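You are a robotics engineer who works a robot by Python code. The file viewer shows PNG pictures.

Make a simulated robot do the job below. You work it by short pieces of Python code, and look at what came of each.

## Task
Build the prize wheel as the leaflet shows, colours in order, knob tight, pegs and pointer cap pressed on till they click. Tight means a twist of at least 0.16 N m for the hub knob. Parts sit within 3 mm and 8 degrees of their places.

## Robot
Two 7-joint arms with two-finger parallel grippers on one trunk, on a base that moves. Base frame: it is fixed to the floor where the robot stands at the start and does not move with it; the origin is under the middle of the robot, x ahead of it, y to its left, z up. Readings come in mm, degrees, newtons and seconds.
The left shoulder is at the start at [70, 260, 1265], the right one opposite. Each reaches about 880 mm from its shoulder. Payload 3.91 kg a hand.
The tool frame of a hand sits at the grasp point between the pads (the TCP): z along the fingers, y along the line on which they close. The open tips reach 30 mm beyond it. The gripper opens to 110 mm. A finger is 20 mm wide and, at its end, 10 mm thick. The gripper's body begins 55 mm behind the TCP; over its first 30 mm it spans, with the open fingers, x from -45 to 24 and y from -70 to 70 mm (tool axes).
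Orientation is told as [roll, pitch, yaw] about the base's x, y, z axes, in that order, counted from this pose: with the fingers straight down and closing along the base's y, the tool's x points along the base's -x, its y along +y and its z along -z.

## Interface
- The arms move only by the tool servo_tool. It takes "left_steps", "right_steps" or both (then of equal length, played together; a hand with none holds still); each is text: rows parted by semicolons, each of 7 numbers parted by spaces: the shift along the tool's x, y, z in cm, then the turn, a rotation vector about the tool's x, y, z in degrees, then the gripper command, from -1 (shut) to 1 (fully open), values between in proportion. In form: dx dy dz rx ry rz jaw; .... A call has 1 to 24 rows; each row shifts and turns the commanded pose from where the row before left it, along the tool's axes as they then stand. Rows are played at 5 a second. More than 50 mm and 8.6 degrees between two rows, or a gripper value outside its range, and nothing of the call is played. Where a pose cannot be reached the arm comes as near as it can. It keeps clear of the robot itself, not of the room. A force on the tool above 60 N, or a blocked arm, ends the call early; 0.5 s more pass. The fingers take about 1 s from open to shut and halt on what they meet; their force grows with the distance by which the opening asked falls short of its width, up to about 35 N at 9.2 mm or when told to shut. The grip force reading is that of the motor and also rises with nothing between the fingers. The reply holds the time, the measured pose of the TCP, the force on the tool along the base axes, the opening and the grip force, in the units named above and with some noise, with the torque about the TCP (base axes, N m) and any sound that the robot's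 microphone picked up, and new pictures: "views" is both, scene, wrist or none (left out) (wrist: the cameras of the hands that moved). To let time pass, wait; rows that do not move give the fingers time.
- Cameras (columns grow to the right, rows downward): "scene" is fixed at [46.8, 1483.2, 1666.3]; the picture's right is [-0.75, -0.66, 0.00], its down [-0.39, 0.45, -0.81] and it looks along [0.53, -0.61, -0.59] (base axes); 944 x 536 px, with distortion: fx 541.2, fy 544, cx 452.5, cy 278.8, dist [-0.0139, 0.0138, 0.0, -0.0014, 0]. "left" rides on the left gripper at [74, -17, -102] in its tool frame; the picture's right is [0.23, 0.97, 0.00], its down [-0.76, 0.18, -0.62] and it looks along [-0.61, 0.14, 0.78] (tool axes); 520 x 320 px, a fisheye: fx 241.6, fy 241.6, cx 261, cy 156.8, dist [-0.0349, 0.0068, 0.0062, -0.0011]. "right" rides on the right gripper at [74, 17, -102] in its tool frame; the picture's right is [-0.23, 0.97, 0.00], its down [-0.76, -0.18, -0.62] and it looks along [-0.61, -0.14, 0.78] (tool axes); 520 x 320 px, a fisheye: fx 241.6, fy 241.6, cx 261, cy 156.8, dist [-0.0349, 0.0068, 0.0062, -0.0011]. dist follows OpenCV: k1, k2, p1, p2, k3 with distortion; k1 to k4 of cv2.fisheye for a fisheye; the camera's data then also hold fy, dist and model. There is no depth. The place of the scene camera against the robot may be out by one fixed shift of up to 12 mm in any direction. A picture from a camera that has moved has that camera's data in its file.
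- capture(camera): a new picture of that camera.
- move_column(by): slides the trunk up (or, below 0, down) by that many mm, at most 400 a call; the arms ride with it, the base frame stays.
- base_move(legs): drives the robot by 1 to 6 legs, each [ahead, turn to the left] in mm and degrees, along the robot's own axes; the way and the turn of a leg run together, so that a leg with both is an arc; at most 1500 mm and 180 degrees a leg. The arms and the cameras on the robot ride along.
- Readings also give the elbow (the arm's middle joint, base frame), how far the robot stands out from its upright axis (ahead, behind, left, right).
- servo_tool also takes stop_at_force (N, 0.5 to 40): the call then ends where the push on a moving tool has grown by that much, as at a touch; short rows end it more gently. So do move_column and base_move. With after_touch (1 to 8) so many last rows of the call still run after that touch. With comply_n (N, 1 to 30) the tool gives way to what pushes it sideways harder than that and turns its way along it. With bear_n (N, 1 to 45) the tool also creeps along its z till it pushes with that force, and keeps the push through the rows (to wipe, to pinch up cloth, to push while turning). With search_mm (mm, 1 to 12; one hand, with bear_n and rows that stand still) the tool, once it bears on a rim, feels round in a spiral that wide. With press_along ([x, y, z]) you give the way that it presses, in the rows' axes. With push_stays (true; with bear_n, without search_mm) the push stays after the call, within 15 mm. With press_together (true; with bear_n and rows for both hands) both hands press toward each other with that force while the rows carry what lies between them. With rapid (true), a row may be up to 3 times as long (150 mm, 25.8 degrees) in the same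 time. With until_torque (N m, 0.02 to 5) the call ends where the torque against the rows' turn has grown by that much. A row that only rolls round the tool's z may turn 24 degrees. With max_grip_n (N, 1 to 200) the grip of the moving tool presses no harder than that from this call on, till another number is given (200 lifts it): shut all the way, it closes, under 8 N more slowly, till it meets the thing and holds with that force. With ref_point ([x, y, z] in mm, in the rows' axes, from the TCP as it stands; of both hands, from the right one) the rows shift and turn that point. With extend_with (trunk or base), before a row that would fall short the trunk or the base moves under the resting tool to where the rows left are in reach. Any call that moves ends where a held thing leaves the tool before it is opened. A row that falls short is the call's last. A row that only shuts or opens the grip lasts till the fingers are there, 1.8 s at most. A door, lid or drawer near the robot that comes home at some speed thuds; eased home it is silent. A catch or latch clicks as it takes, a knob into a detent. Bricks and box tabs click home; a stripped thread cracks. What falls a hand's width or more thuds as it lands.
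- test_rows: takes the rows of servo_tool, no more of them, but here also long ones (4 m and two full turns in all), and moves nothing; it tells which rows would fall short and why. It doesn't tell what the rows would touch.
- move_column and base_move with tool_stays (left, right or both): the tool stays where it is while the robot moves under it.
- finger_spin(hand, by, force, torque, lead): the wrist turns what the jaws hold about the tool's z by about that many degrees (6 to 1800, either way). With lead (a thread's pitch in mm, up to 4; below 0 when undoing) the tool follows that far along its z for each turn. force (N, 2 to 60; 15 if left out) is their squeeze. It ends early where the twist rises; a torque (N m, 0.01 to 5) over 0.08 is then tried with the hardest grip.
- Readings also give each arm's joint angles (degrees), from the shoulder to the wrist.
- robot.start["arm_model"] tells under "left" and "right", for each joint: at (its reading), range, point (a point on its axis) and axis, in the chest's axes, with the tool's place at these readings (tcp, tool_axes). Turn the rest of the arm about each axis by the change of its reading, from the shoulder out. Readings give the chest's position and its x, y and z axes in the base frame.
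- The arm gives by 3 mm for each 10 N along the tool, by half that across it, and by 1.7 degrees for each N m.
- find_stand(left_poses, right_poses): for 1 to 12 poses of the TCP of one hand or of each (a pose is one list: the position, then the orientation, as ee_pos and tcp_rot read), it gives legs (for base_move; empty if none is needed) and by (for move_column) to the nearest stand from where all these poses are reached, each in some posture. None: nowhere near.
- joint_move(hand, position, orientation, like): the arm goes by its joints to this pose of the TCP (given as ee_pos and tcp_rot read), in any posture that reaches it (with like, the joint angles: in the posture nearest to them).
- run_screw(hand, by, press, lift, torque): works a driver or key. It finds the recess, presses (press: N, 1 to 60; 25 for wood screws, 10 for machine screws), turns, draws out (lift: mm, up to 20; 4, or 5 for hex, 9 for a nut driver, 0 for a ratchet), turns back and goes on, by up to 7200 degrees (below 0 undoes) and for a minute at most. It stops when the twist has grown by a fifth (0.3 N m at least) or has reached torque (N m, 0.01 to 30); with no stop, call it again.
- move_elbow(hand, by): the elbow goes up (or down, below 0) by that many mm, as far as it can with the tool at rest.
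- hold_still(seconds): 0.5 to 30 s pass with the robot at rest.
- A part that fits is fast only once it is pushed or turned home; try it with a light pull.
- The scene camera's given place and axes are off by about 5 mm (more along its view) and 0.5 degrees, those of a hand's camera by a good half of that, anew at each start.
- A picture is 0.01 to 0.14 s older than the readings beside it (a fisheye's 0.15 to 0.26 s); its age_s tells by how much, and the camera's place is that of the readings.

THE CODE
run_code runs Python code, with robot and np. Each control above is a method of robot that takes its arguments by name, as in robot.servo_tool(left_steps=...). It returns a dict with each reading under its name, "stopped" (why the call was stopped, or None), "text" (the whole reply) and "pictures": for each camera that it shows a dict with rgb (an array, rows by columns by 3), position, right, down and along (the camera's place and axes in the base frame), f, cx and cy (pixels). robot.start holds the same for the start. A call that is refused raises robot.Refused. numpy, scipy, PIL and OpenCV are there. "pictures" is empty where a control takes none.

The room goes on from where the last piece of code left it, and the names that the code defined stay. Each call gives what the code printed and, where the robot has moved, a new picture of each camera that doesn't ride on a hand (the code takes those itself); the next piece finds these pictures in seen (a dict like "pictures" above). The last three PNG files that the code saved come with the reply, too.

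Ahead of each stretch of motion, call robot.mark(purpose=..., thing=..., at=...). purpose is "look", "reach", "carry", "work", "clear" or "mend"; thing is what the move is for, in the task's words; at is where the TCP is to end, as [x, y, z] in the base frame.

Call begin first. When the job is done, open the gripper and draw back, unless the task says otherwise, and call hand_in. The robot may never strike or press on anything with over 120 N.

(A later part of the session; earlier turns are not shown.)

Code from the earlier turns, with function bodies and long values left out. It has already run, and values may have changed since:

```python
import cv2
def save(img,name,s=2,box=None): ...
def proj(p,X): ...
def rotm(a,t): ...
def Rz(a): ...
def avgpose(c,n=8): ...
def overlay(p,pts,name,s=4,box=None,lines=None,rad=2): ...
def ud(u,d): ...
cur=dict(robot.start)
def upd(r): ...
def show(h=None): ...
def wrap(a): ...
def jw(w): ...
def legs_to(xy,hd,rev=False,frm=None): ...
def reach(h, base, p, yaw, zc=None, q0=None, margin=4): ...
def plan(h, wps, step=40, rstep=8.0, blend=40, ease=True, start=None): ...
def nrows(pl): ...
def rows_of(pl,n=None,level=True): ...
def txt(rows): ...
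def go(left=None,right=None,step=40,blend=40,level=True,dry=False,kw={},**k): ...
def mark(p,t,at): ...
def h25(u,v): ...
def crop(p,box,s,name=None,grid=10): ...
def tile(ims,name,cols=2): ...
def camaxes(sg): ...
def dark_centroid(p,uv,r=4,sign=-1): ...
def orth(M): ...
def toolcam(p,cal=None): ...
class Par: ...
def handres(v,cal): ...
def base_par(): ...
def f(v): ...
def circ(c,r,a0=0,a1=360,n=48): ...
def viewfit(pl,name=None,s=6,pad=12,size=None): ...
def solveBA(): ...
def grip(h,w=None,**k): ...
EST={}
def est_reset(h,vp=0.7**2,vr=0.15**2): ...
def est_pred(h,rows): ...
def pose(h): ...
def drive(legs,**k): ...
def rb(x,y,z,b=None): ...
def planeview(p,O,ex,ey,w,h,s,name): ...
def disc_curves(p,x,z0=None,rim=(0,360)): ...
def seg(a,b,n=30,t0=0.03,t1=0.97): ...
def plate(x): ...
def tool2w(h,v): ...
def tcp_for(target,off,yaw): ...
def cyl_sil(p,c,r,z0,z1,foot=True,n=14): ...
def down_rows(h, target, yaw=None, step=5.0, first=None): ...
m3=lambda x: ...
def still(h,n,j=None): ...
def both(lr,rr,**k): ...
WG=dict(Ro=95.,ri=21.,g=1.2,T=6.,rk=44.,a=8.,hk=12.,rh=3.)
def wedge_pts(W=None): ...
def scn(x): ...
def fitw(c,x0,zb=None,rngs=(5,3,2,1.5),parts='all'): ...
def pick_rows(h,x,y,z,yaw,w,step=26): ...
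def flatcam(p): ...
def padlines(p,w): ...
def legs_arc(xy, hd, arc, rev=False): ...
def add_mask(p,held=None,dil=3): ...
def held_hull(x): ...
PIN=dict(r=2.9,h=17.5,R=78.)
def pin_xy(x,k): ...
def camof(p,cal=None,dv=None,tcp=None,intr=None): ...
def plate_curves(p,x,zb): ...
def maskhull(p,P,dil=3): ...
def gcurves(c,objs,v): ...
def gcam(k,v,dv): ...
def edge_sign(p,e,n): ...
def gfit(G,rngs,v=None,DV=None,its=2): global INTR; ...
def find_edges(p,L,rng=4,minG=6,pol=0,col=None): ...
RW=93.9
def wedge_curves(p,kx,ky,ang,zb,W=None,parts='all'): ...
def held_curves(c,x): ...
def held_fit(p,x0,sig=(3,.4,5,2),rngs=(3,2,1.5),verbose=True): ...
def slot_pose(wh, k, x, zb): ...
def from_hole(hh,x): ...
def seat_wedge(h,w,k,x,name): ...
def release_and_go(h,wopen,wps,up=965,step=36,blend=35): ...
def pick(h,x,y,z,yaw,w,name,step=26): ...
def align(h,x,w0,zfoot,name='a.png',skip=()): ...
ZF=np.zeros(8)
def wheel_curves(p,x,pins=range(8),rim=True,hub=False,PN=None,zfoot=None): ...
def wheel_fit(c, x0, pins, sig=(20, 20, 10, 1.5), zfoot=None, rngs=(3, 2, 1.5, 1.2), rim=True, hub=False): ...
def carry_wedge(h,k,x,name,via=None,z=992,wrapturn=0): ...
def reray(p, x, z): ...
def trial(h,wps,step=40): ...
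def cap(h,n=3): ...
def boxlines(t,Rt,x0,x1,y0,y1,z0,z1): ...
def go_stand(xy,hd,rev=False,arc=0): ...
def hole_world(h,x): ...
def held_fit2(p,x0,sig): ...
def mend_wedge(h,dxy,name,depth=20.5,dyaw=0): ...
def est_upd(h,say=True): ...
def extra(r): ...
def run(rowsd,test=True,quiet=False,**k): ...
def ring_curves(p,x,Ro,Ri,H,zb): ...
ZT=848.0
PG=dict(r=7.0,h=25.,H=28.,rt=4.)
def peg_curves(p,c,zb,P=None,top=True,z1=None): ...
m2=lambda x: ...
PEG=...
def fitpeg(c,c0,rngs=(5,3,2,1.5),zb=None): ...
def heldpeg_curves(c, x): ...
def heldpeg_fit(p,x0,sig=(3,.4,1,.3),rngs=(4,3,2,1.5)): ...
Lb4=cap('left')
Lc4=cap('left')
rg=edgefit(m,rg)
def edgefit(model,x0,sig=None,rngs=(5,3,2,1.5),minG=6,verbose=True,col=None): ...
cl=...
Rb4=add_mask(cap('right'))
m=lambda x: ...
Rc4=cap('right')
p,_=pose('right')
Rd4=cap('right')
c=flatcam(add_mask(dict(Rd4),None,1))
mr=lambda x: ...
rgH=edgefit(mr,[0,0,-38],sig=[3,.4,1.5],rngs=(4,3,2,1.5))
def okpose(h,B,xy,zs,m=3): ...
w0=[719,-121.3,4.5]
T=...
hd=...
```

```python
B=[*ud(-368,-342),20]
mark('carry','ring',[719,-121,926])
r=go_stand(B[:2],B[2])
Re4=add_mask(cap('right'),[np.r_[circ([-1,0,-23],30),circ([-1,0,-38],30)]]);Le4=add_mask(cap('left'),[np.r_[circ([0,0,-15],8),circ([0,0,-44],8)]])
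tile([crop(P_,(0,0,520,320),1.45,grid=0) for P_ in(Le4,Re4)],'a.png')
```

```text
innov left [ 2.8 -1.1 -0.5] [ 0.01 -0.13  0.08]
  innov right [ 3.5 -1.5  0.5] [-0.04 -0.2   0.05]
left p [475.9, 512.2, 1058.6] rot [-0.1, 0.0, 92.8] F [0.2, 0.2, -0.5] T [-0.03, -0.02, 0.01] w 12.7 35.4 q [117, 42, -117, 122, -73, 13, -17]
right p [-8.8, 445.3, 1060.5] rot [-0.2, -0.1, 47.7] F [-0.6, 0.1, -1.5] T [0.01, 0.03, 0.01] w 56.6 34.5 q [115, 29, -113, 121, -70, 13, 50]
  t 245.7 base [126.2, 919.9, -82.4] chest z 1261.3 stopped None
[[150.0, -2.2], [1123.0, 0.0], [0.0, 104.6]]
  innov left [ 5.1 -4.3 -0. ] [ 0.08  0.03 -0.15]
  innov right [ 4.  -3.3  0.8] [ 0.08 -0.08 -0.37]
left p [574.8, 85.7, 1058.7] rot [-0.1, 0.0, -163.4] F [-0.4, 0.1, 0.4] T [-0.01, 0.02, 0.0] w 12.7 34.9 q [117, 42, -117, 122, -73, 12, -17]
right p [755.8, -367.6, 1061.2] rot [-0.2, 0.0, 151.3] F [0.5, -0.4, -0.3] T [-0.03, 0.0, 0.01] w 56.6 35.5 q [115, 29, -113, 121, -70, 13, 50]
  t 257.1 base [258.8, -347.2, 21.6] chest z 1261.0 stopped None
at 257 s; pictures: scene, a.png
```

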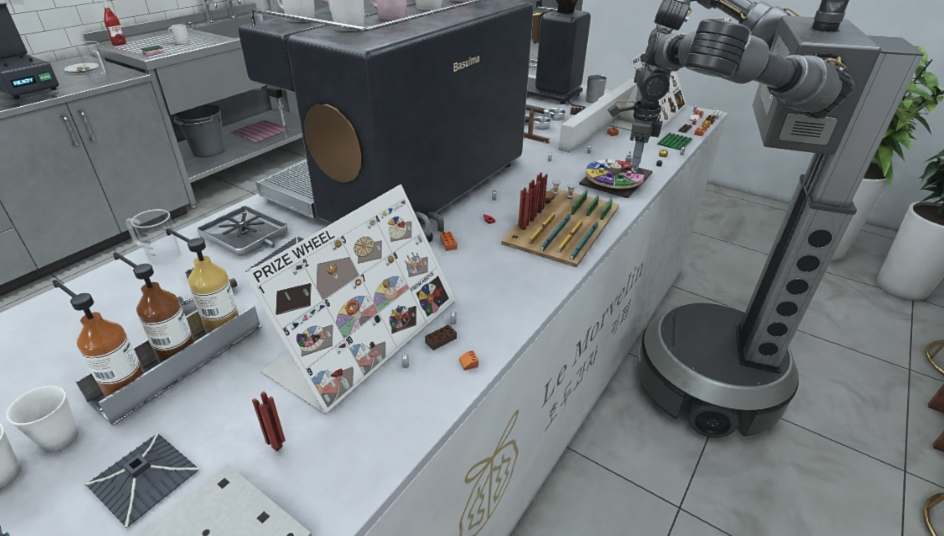

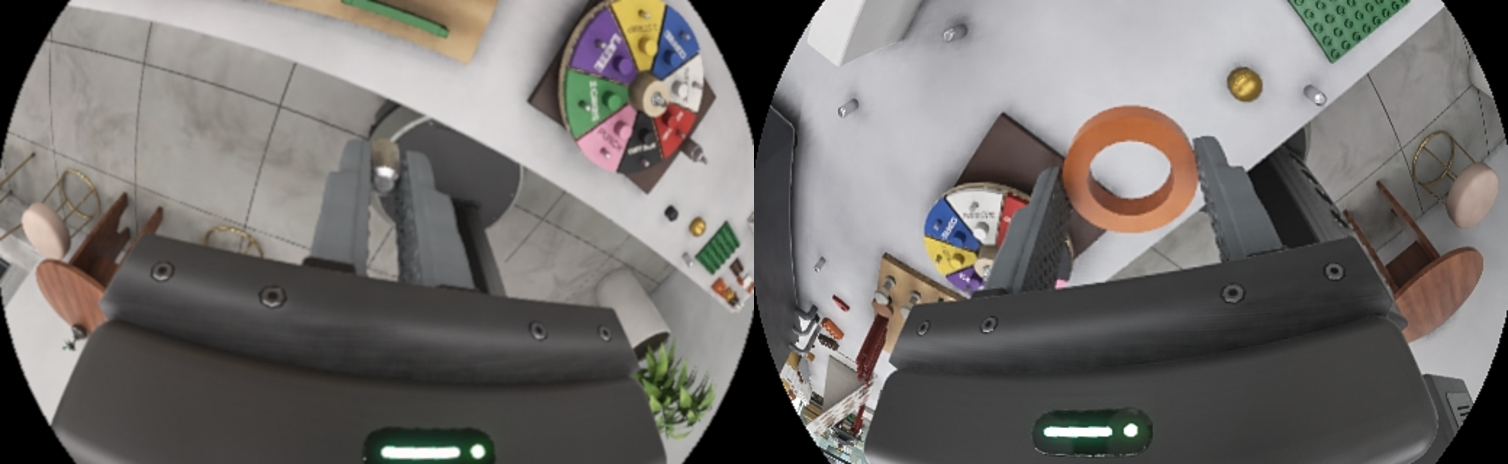

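```python
w,cw=wheel_fit(Le4,[719,-121.3,4.5,882.8],range(8),zfoot=ZF,rngs=(8,5,3,2,1.5))
WH=np.array([719,-121.3,w[2],882.8])
def flat2tcp(target,x,yaw): return np.array(target,float)-Rz(yaw+180)@np.array(x[:3],float)
def flat2w(h,x):
    t,Rt=pose(h);return t+Rt@np.array([x[0],-x[1],-x[2]])
yw=WH[2]+22.5+135
t=flat2tcp([WH[0],WH[1],WH[3]+26.1+5],rgH,yw);print(t,yw)
run({'right':rows_of(plan('right',[([t[0],t[1],1020],yw,-1),(t,yw,-1)],step=32,blend=40))+still('right',1)})
Rf4=add_mask(cap('right'),[np.r_[circ([-1,0,-23],30),circ([-1,0,-38],30)]])
w,cw=wheel_fit(Rf4,WH,range(8),zfoot=ZF,rngs=(5,3,2,1.5,1.2));print(flat2w('right',rgH))
viewfit(cw+[(Rf4,circ([w[0],w[1],w[3]+26.1],17.95)),(Rf4,circ([w[0],w[1],w[3]+26.1],7.25))],'a.png',size=1100)
```

```text
fit [ 717.11 -119.04    4.12  883.17] n 172 med|res| 0.20 px
[ 720.16 -121.83  951.47] 161.61586957315794
  innov right [ 1.7 -0.5 -0.8] [-0.13  0.25 -0.52]
right p [721.9, -122.3, 950.7] rot [0.2, -0.2, 161.1] F [0.6, -0.8, -1.0] T [-0.02, 0.0, 0.01] w 56.6 35.1 q [100, -10, -117, 78, -64, 15, 40]
  t 259.7 base [258.8, -347.2, 21.6] chest z 1260.3 stopped None
fit [ 719.86 -121.51    4.16  881.48] n 92 med|res| 0.36 px
[ 719.83 -121.56  913.51]
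at 260 s; pictures: scene, a.png
```

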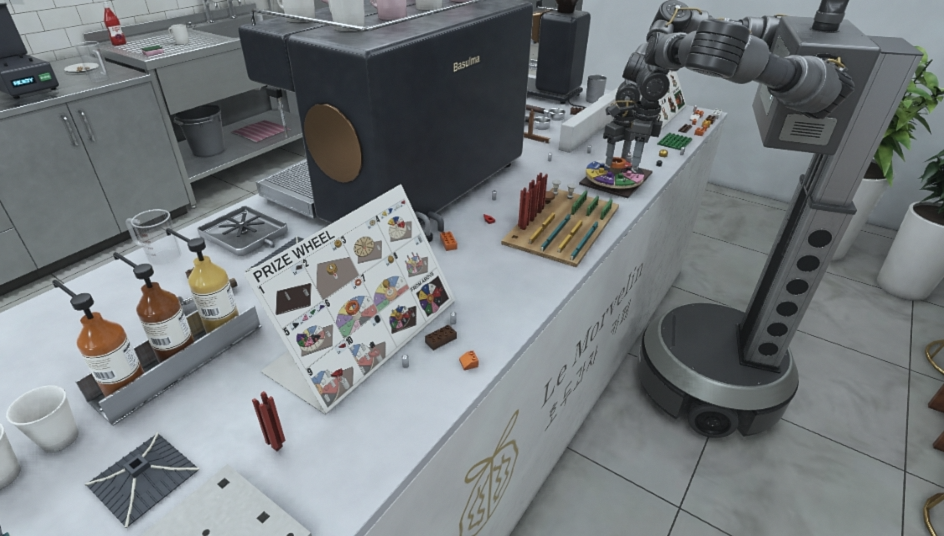

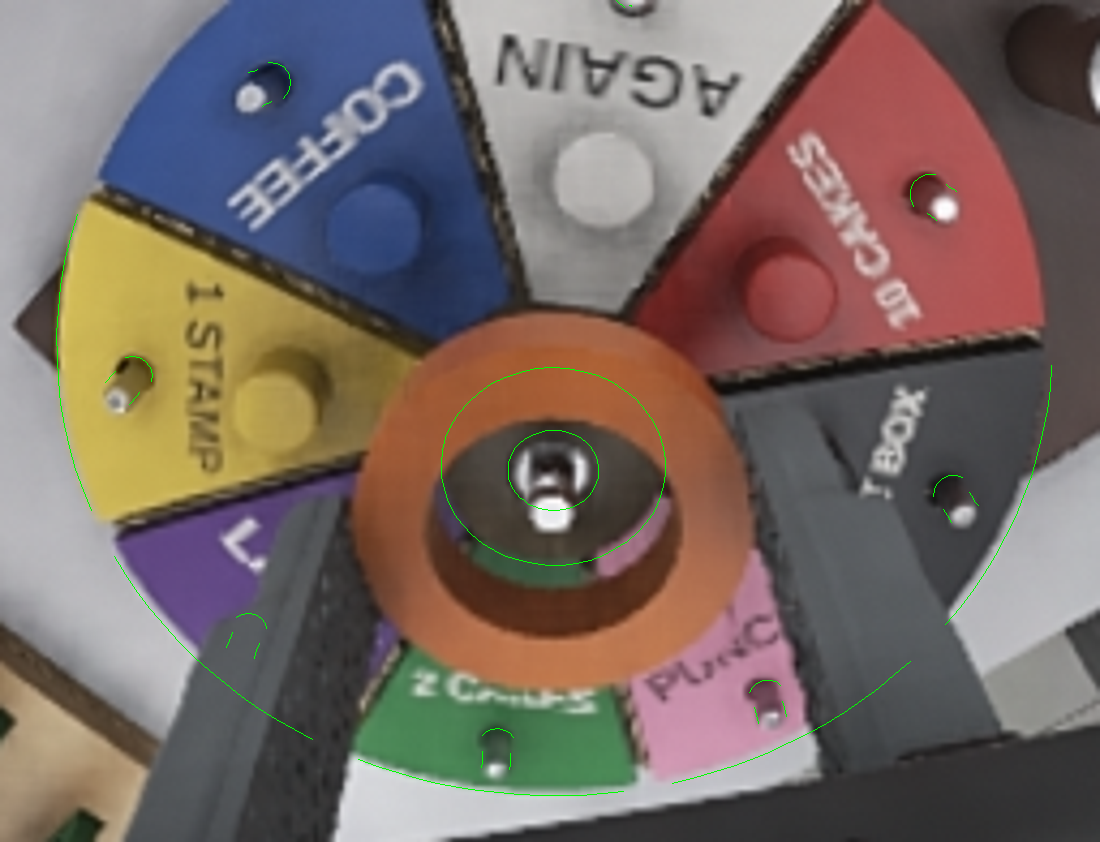

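```python
STATE=np.zeros(8,int)   # 0 bare pin, 1 peg on
def wheel_model(p,x,hub=None,skip=()):
    # curves in the wheel's own frame (origin on the disc's top), chosen for this camera
    cam=Rz(-x[2])@(p['position']-[x[0],x[1],x[3]]);q=dict(position=cam);out=[]
    for k in range(8):
        an=45*k;e=np.array([np.cos(np.radians(an)),np.sin(np.radians(an))]);c=77*e;w_=cam[:2]-c;b=np.degrees(np.arctan2(w_[1],w_[0]))
        if cam[:2]@e-RW<-0.3*cam[2]: out.append(circ([0,0,6.3],WG['Ro'],an-18,an+18,6))
        if k in skip: continue
        if STATE[k]==0:
            out+=[circ([*c,17.6],2.1,0,360,14)]+[L for _,L in cyl_sil(q,c,3.0,10,15,False,4)]
        else:
            out+=[L for _,L in cyl_sil(q,c,7.03,6.3,6.3+20,True,8)]+[circ([*c,6.3+28],PG['rt'],0,360,12)]
    if hub is not None: out+=hub(cam)
    return out
def wplace(L,y): return L@(rotm([1,0,0],np.radians(y[4]))@rotm([0,1,0],np.radians(y[5]))@Rz(y[2])).T+[y[0],y[1],y[3]]
def wheel_fit2(c,x0,hub=None,skip=(),rngs=(3,2,1.5,1.2),sig=(20,20,10,1.5,.3,.3)):
    y0=np.r_[x0[:4],0,0];base=wheel_model(c,y0,hub,skip)
    m=lambda y:[(c,wplace(L,y)) for L in base]
    y=edgefit(m,y0,sig=sig,rngs=rngs,minG=5);return y,m(y)
def hubfar(cam):
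    a=np.degrees(np.arctan2(cam[1],cam[0]));return [circ([0,0,26.1],17.95,a+115,a+245,24),circ([0,0,26.1],7.25,a-60,a+60,10)]
Q=dict(Rf4);M=add_mask(dict(Rf4),None)['mask'];ringm=maskhull(flatcam(Rf4),np.r_[circ([-1,0,-23],30),circ([-1,0,-38],30)],2)
inner=~maskhull(flatcam(Rf4),circ([-1.3,0,-37.6],17),0)&~maskhull(flatcam(Rf4),circ([-1.3,0,-23.5],17),0)
Q['mask']=M&(ringm|inner)
w2,cw=wheel_fit2(Q,w,hubfar);print(wplace(np.array([[0,0,26.1]]),w2),flat2w('right',rgH))
viewfit(cw,'a.png',size=1100)
```

```text
fit [ 719.36 -120.85    4.47  878.96    0.01   -0.11] n 159 med|res| 0.25 px
[[ 719.31 -120.86  905.06]] [ 719.83 -121.56  913.51]
at 260 s; pictures: a.png
```

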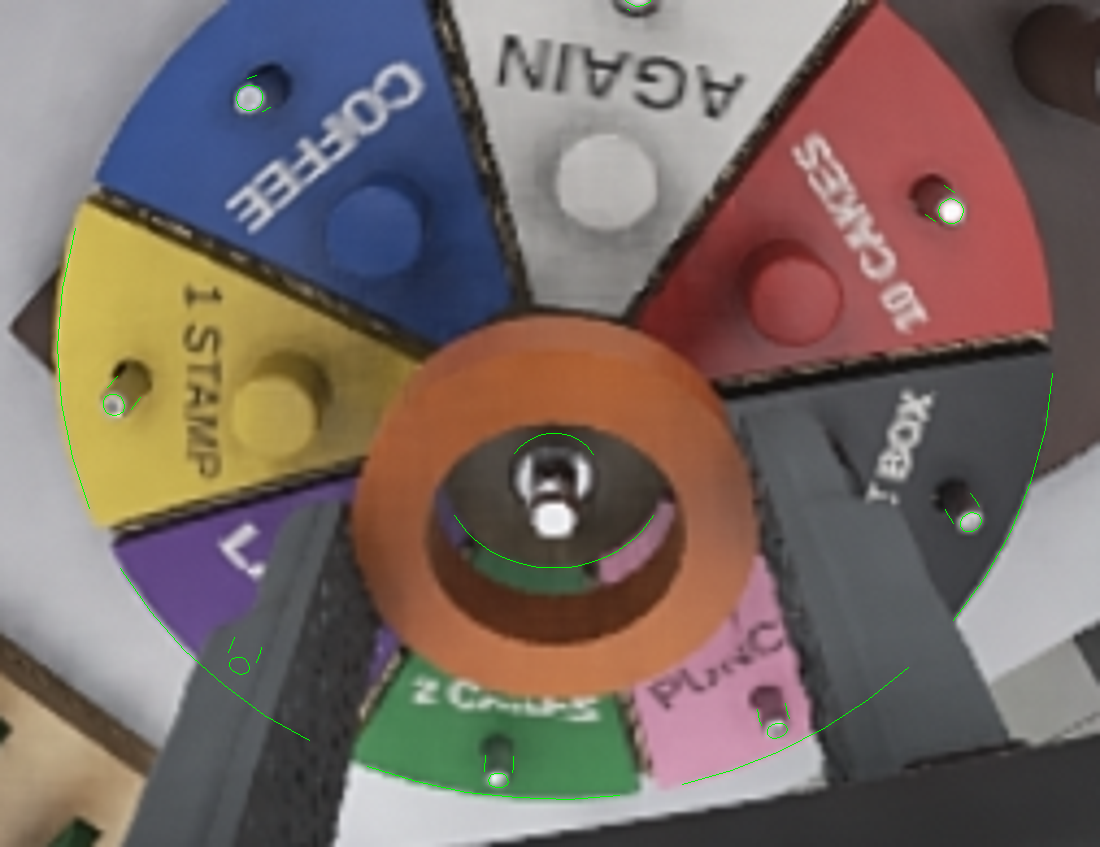

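```python
def hold(s=0.5):
    r=upd(robot.hold_still(seconds=s))
    for h in EST: est_upd(h,False)
    return r
p0=pose('right');hold();EST['right'][0]=p0[0];EST['right'][1]=p0[1];show('right')
Rg4=cap('right');Q2=dict(Rg4);Q2['mask']=Q['mask']
w3,cw=wheel_fit2(Q2,w2,hubfar,sig=(20,20,10,5,.3,.3));print(wplace(np.array([[0,0,26.1]]),w3),flat2w('right',rgH))
d=np.abs(Rg4['rgb'].astype(int)-Rf4['rgb']).sum(2);save(np.clip(d*3,0,255),'a.png',2)
```

```text
right p [722.0, -122.5, 950.9] rot [0.2, -0.2, 161.1] F [0.0, -0.2, 0.6] T [0.01, -0.01, -0.01] w 56.6 35.0 q [100, -10, -117, 78, -64, 15, 40]
  t 260.2 base [258.8, -347.2, 21.6] chest z 1260.2 stopped None
fit [ 719.62 -119.49    5.04  879.63    0.17   -0.17] n 120 med|res| 0.47 px
[[ 719.54 -119.57  905.73]] [ 719.83 -121.56  913.51]
at 260 s; pictures: scene, a.png
```

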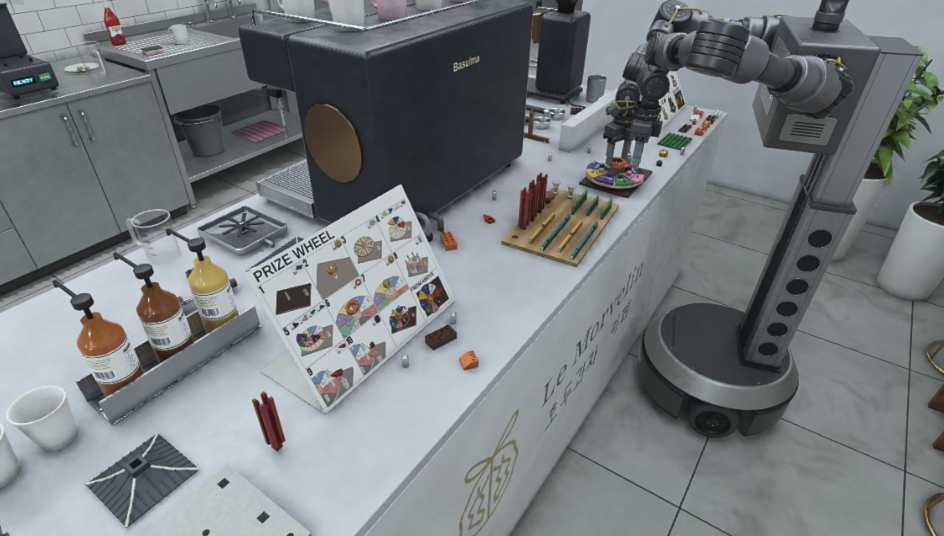

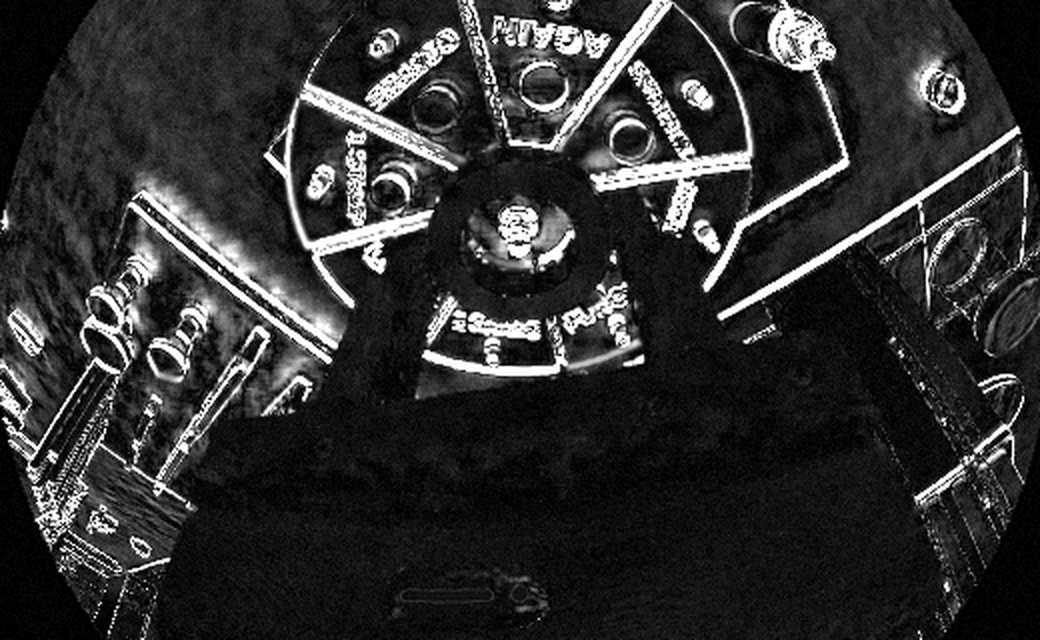

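```python
import inspect
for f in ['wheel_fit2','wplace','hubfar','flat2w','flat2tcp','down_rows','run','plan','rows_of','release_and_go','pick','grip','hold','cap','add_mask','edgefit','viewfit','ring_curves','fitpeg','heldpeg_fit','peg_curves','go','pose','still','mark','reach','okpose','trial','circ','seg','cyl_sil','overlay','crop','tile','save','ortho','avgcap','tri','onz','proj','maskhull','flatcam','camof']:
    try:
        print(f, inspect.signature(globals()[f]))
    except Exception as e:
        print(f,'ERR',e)
print(WH,ZF,PG,PIN,WG,RW,ZT,PEG,STATE)
w4=wheel_fit2(Q2,[719,-121.3,4.3,882.8],hubfar,rngs=(5,3,2,1.5,1.2))
print(w4)
```

```text
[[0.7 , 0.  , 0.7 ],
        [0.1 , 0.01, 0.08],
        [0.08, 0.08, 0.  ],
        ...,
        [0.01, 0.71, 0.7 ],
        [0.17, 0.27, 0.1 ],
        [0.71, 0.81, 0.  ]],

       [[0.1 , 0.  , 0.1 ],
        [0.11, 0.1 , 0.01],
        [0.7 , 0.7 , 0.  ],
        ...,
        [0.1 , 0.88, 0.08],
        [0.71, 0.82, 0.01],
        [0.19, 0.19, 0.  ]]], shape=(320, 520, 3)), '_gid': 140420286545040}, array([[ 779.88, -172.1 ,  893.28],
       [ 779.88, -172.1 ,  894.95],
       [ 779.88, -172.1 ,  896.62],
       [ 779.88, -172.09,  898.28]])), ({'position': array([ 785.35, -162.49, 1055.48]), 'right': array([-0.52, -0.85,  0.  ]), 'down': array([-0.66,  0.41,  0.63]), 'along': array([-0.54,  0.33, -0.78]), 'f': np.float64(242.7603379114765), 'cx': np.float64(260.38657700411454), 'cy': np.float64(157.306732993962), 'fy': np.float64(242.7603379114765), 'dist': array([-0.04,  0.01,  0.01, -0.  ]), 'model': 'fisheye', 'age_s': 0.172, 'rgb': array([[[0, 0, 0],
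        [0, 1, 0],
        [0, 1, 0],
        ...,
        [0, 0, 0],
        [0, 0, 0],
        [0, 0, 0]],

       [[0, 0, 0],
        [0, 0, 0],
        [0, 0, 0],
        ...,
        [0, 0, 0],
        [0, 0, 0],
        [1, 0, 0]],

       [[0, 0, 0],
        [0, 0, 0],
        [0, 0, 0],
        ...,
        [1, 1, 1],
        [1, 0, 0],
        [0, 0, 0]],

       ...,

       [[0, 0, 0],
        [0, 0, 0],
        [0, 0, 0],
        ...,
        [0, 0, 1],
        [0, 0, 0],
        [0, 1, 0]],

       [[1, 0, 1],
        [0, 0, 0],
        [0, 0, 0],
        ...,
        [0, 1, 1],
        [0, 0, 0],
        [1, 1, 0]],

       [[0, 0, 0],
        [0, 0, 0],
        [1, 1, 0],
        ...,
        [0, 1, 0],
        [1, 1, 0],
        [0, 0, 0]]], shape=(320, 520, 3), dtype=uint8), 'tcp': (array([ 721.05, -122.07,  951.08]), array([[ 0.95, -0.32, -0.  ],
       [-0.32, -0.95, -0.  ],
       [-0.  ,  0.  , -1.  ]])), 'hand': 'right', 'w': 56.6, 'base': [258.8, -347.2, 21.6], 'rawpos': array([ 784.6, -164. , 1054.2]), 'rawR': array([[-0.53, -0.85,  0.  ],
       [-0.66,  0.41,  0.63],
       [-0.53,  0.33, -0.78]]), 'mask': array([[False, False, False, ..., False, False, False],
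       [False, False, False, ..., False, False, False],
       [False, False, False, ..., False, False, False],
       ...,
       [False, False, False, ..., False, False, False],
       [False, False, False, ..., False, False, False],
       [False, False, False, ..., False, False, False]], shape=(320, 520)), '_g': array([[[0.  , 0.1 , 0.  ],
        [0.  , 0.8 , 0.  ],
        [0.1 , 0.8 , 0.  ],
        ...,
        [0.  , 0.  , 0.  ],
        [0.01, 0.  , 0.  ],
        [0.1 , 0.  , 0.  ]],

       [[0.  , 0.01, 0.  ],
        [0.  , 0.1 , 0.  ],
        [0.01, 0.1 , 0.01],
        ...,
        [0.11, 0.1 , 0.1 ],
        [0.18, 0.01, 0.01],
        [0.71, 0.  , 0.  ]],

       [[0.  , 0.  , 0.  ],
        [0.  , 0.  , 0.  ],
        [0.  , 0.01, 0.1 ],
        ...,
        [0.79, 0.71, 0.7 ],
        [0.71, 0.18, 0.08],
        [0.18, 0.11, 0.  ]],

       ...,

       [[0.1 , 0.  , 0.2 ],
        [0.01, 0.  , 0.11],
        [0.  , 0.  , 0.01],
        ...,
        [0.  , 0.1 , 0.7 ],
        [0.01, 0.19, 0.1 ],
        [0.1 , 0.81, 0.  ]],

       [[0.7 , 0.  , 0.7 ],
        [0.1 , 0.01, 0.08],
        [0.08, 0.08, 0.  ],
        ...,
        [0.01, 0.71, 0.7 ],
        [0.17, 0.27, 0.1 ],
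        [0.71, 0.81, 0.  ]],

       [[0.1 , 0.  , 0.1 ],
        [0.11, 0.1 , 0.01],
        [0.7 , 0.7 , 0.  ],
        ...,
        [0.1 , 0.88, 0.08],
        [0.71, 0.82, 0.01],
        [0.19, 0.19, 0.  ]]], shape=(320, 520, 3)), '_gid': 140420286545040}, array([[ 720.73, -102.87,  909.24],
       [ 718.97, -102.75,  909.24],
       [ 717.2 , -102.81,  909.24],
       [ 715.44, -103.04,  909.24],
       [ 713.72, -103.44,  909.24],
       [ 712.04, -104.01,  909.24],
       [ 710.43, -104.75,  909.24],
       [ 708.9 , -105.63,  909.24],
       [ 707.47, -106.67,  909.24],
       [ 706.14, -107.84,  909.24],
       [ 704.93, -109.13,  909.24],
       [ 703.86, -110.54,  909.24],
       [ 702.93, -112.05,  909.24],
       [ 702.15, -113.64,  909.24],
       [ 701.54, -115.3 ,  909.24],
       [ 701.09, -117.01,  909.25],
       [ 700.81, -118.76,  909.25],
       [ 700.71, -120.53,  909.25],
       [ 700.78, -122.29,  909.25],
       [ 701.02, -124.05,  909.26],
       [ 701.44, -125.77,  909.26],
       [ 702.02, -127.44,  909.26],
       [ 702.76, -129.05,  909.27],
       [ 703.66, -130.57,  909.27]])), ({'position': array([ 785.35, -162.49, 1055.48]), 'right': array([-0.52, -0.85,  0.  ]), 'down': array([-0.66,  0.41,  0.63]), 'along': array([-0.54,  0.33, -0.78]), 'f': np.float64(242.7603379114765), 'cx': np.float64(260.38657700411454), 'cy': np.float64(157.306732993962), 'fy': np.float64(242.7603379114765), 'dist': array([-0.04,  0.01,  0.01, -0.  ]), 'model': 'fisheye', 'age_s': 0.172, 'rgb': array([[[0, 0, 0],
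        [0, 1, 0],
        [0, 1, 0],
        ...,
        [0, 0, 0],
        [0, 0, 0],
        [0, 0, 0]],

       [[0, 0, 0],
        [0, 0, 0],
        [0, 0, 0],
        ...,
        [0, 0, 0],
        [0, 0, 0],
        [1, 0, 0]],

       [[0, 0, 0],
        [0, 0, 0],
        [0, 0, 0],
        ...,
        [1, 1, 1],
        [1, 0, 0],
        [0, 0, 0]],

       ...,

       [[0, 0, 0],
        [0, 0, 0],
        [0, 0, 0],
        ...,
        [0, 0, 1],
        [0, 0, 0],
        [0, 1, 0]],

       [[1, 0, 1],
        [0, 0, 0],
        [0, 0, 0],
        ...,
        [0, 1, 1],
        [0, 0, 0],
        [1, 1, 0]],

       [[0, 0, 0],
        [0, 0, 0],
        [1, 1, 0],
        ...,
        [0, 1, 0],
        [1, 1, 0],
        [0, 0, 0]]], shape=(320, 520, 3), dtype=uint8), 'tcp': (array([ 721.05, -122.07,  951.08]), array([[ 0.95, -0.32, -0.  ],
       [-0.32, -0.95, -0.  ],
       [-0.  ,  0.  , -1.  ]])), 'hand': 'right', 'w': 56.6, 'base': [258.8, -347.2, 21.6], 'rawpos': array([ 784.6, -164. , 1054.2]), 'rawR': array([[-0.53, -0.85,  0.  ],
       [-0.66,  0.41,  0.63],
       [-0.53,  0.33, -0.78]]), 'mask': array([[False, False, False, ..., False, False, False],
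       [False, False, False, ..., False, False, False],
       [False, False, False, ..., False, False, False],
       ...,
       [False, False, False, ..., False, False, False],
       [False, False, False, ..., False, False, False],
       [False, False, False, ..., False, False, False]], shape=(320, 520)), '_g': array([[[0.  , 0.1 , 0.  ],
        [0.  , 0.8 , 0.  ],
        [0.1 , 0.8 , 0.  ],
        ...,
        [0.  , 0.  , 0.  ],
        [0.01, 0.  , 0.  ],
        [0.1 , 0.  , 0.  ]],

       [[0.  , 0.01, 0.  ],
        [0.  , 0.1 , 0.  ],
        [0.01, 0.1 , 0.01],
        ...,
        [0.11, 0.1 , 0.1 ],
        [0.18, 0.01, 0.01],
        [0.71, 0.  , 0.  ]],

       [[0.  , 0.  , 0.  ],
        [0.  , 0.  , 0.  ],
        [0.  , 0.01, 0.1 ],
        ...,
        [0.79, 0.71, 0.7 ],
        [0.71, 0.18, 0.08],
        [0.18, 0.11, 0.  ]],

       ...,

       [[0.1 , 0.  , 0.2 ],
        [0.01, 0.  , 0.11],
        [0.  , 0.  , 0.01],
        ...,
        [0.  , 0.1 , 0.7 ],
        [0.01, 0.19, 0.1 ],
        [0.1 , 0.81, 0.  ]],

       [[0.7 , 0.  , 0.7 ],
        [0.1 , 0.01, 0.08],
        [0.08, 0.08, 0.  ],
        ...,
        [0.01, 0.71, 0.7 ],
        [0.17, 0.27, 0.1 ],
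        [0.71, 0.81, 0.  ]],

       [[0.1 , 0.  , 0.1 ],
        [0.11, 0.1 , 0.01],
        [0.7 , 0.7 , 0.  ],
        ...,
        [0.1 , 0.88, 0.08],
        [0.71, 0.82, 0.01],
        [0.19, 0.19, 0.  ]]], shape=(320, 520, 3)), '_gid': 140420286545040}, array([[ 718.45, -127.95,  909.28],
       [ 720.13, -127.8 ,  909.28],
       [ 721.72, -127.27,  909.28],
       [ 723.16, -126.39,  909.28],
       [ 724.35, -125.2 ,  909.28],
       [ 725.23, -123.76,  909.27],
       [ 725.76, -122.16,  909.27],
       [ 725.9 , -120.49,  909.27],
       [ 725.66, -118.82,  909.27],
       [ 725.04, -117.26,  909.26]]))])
at 260 s; pictures: none, as the robot has not moved
```

```python
viewfit(w4[1],'v.png',size=1400)
w=w4[0]
print('hub top',wplace([[0,0,26.1]],w),'ring',flat2w('right',rgH), pose('right'))
print(Q2['tcp'])
```

```text
hub top [[ 718.66 -120.7   909.26]] ring [ 719.83 -121.56  913.51] (array([ 721.05, -122.07,  951.08]), array([[ 0.95, -0.32, -0.  ],
       [-0.32, -0.95, -0.  ],
       [-0.  ,  0.  , -1.  ]]))
(array([ 721.05, -122.07,  951.08]), array([[ 0.95, -0.32, -0.  ],
       [-0.32, -0.95, -0.  ],
       [-0.  ,  0.  , -1.  ]]))
at 260 s; pictures: v.png
```

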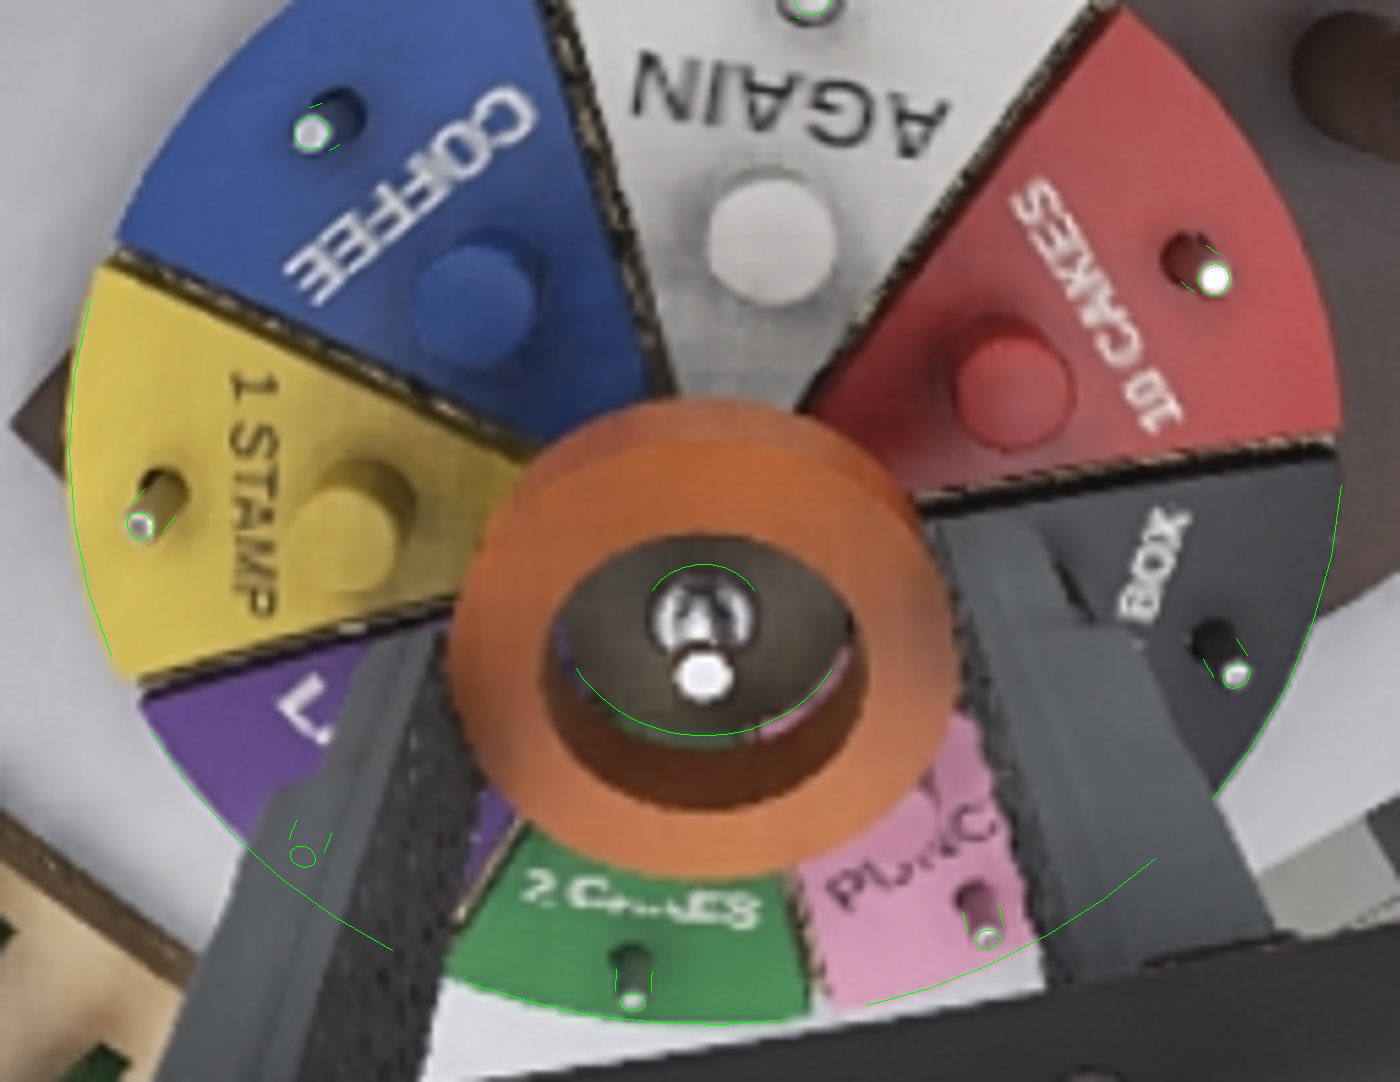

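```python
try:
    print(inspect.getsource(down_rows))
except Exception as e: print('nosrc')
p0=pose('right')[0]
d=wplace([[0,0,26.1]],w)[0][:2]-flat2w('right',rgH)[:2]
tg=np.r_[p0[:2]+d,p0[2]-2]
print(d,tg)
print(down_rows('right',np.r_[tg[:2],926.5],first=tg))
print(down_rows('right',tg))
import dis
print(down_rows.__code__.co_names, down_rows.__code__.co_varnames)
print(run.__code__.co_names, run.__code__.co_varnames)
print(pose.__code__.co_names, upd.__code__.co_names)
```

```text
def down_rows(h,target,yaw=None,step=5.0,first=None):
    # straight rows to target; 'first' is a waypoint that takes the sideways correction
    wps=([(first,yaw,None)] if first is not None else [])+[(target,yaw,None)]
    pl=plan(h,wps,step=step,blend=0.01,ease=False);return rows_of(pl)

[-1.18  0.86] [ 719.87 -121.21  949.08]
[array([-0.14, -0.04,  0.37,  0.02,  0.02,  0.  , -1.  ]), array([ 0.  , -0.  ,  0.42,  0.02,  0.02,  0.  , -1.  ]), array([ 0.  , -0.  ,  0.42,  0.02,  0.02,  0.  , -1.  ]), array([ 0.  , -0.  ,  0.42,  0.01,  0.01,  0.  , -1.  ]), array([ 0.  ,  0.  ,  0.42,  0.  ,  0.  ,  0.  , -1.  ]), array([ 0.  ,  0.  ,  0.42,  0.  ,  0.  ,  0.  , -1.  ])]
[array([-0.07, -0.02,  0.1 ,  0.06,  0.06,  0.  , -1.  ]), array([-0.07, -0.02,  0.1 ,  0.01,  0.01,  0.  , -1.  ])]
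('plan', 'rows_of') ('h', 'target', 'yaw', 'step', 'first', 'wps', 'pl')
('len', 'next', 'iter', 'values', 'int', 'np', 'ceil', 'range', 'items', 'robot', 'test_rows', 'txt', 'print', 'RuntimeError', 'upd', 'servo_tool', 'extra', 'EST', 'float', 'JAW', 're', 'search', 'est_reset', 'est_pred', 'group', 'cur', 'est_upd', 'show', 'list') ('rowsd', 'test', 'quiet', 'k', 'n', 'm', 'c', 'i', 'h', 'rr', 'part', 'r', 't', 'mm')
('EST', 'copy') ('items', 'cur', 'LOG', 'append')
at 260 s; pictures: none, as the robot has not moved
```

```python
mark('carry','ring',[tg[0],tg[1],926.5])
r=run({'right':down_rows('right',tg)+still('right',2)})
hold()
Rg5=cap('right');
def ringmask(p):
    return add_mask(p)
```

```text
innov right [-0.1 -1.6  0.4] [-0.13  0.25 -0.34]
right p [719.8, -122.8, 949.5] rot [0.2, -0.2, 161.1] F [-0.3, -0.3, 0.2] T [0.0, 0.02, 0.03] w 56.6 35.2 q [99, -10, -117, 78, -64, 15, 40]
  t 261.0 base [258.8, -347.2, 21.6] chest z 1260.2 stopped None
at 262 s; pictures: scene
```

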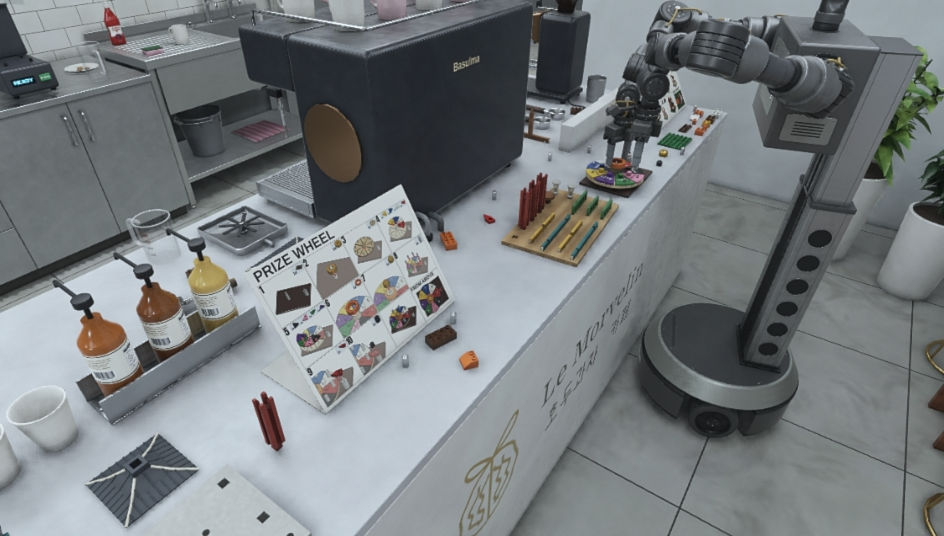

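```python
def ringhull(x): return [np.vstack([circ([x[0],x[1],x[2]],29,0,360,24),circ([x[0],x[1],x[2]+14.1],29,0,360,24)])]
def ringfit(p):
    q=add_mask(dict(p));c=flatcam(q)
    x=edgefit(lambda x:ring_curves(c,x,29.0,18.35,14.1,x[2]),rgH,sig=(3,3,.3),rngs=(3,2,1.5))
    return x
x=ringfit(Rg5);print(x,rgH)
Q3=add_mask(dict(Rg5))
# mask the ring itself but leave its bore open
c=flatcam(Q3);M=np.zeros((320,520),np.uint8)
cv2.fillConvexPoly(M,cv2.convexHull(proj(c,ringhull(x)[0]).round().astype(np.int32)),1);M=cv2.dilate(M,np.ones((5,5),np.uint8))
A=np.zeros_like(M);B_=np.zeros_like(M)
cv2.fillConvexPoly(A,cv2.convexHull(proj(c,circ([x[0],x[1],x[2]],18.35,0,360,40)).round().astype(np.int32)),1)
cv2.fillConvexPoly(B_,cv2.convexHull(proj(c,circ([x[0],x[1],x[2]+14.1],18.35,0,360,40)).round().astype(np.int32)),1)
M[(A&B_)>0]=0
Q3['mask']=Q3['mask']&(M==0)
w5=wheel_fit2(Q3,w[:4],hubfar,rngs=(4,3,2,1.5,1.2))
viewfit(w5[1],'v.png',size=1200)
print('hub top',wplace([[0,0,26.1]],w5[0]),'ring',flat2w('right',x), pose('right')[0])
```

```text
fit [ -1.26   0.17 -37.52] n 69 med|res| 0.14 px
[ -1.26   0.17 -37.52] [ -1.27   0.14 -37.57]
fit [ 718.5  -120.88    4.4   882.97   -0.15   -0.07] n 158 med|res| 0.22 px
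hub top [[ 718.47 -120.81  909.07]] ring [ 718.66 -121.25  911.71] [ 719.85 -121.79  949.23]
at 262 s; pictures: v.png
```

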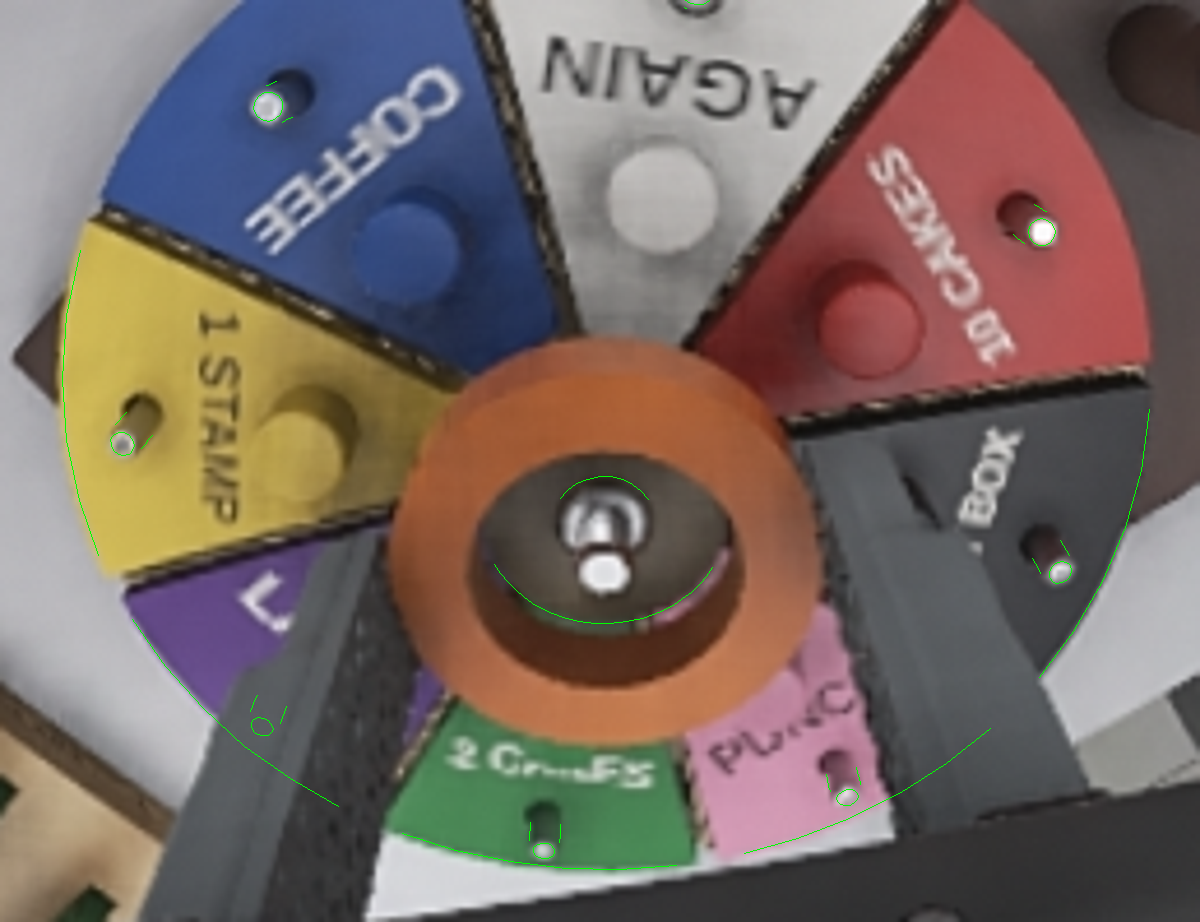

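```python
p0=pose('right')[0]
d=wplace([[0,0,26.1]],w5[0])[0][:2]-flat2w('right',x)[:2]
f1=np.r_[p0[:2]+d,p0[2]-1]
tg=np.r_[f1[:2],926.5]
mark('carry','ring',tg)
r=run({'right':down_rows('right',tg,first=f1,step=3.0)+still('right',2)},stop_at_force=5)
print(r['text'][-600:])
```

```text
innov right [-1.5 -1.3  0. ] [-0.12  0.25 -0.24]
right p [718.2, -122.6, 926.7] rot [0.2, -0.2, 161.1] F [0.2, -0.1, 0.4] T [0.0, 0.01, -0.02] w 56.6 34.8 q [97, -11, -118, 77, -63, 13, 40]
  t 263.9 base [258.8, -347.2, 21.6] chest z 1260.2 stopped stopped in row 9 (right hand): the force on the tool changed by as much as was asked; the commanded pose now lies on the row's line, as far along as the tool got
_joint angles: [96.9, -10.9, -118.1, 76.8, -62.6, 13.3, 39.5]
right_elbow: [724.6, -342.1, 1289.8]
right joints allow a turn about the tool's z of: [140.0, -230.0]
trunk travel left (down, up): [-770.0, 170.0]
robot x, y, heading: [258.8, -347.2, 21.6]
stands out: [578.0, 284.0, 570.0, 327.0]
chest position: [260.9, -348.7, 1260.2]
chest axes: [[0.931, 0.3651, -0.0002], [-0.3651, 0.931, -0.0001], [0.0001, 0.0002, 1.0]]
stops so far: 1
stopped in row 9 (right hand): the force on the tool changed by as much as was asked; the commanded pose now lies on the row's line, as far along as the tool got
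at 264 s; pictures: scene
```

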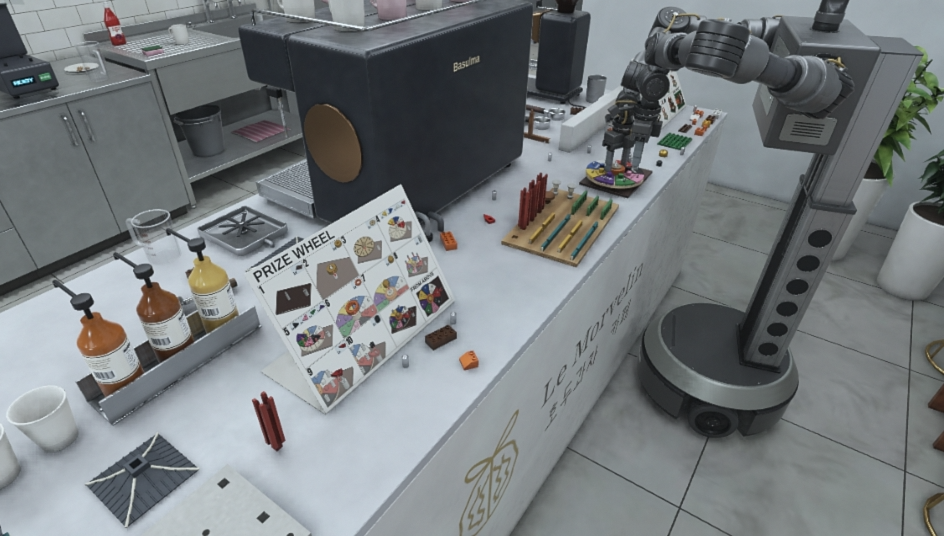

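```python
hold()
Rg6=cap('right')
save(Rg6['rgb'],'v.png',s=2)
def seers(X,maxd=450):
    out=[]
    for k,v in list(globals().items()):
        if isinstance(v,dict) and 'rgb' in v and 'position' in v and v.get('model')=='fisheye':
            try:
                dv=np.array(X)-v['position']
                if dv@v['along']<=0: continue
                uv=proj(v,np.array([X],float))[0]
                if 10<uv[0]<510 and 5<uv[1]<315 and np.hypot(uv[0]-260,uv[1]-160)<250 and np.linalg.norm(dv)<maxd: out.append((round(np.linalg.norm(dv)),k,uv.round().tolist()))
            except Exception as e: pass
    return sorted(out)
print(seers([686,-441,860]))
```

```text
[(319, 'Ro_', [337.0, 30.0]), (320, 'cRo', [337.0, 30.0]), (331, 'Re4', [337.0, 58.0]), (344, 'Re', [176.0, 62.0])]
at 264 s; pictures: scene, v.png
```

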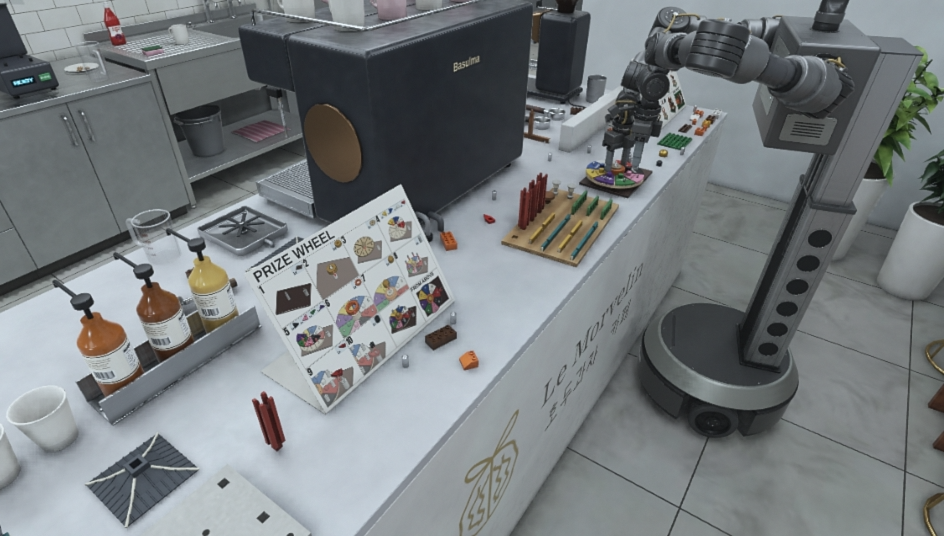

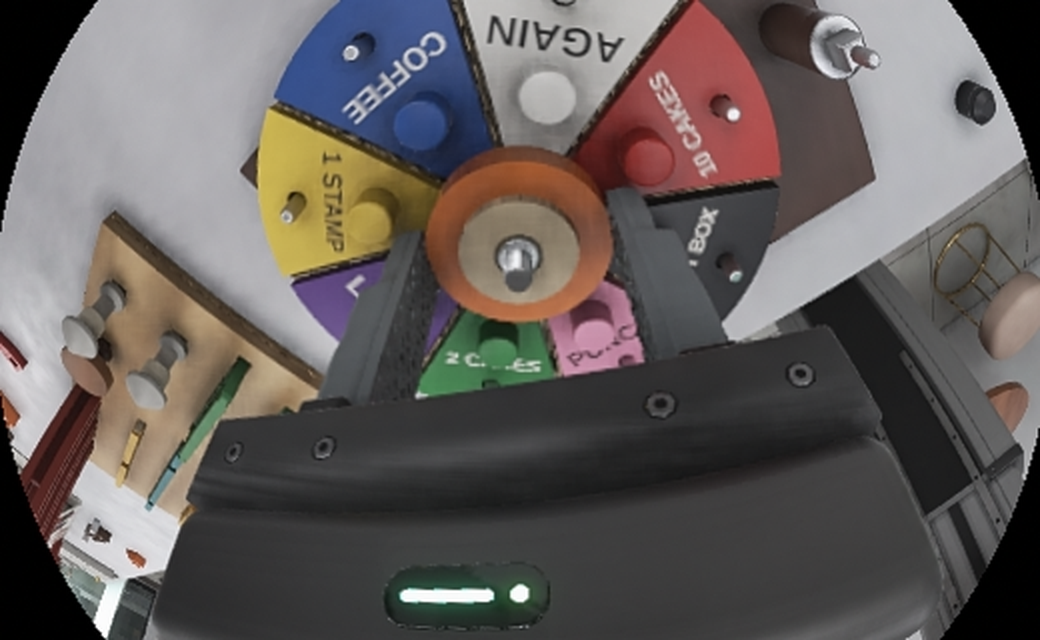

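```python
ims=[]
for k in ['Ro_','Re4','Re']:
    v=globals()[k];uv=proj(v,np.array([[686,-441,860.]]))[0]
    u0,v0=int(uv[0]),int(uv[1])
    ims.append(crop(v,(u0-28,max(0,v0-28),u0+28,max(0,v0-28)+56),10))
ims.append(crop(Rg6,(230,100,286,156),10))
tile(ims,'v.png',2)
```

```text
at 264 s; pictures: v.png
```

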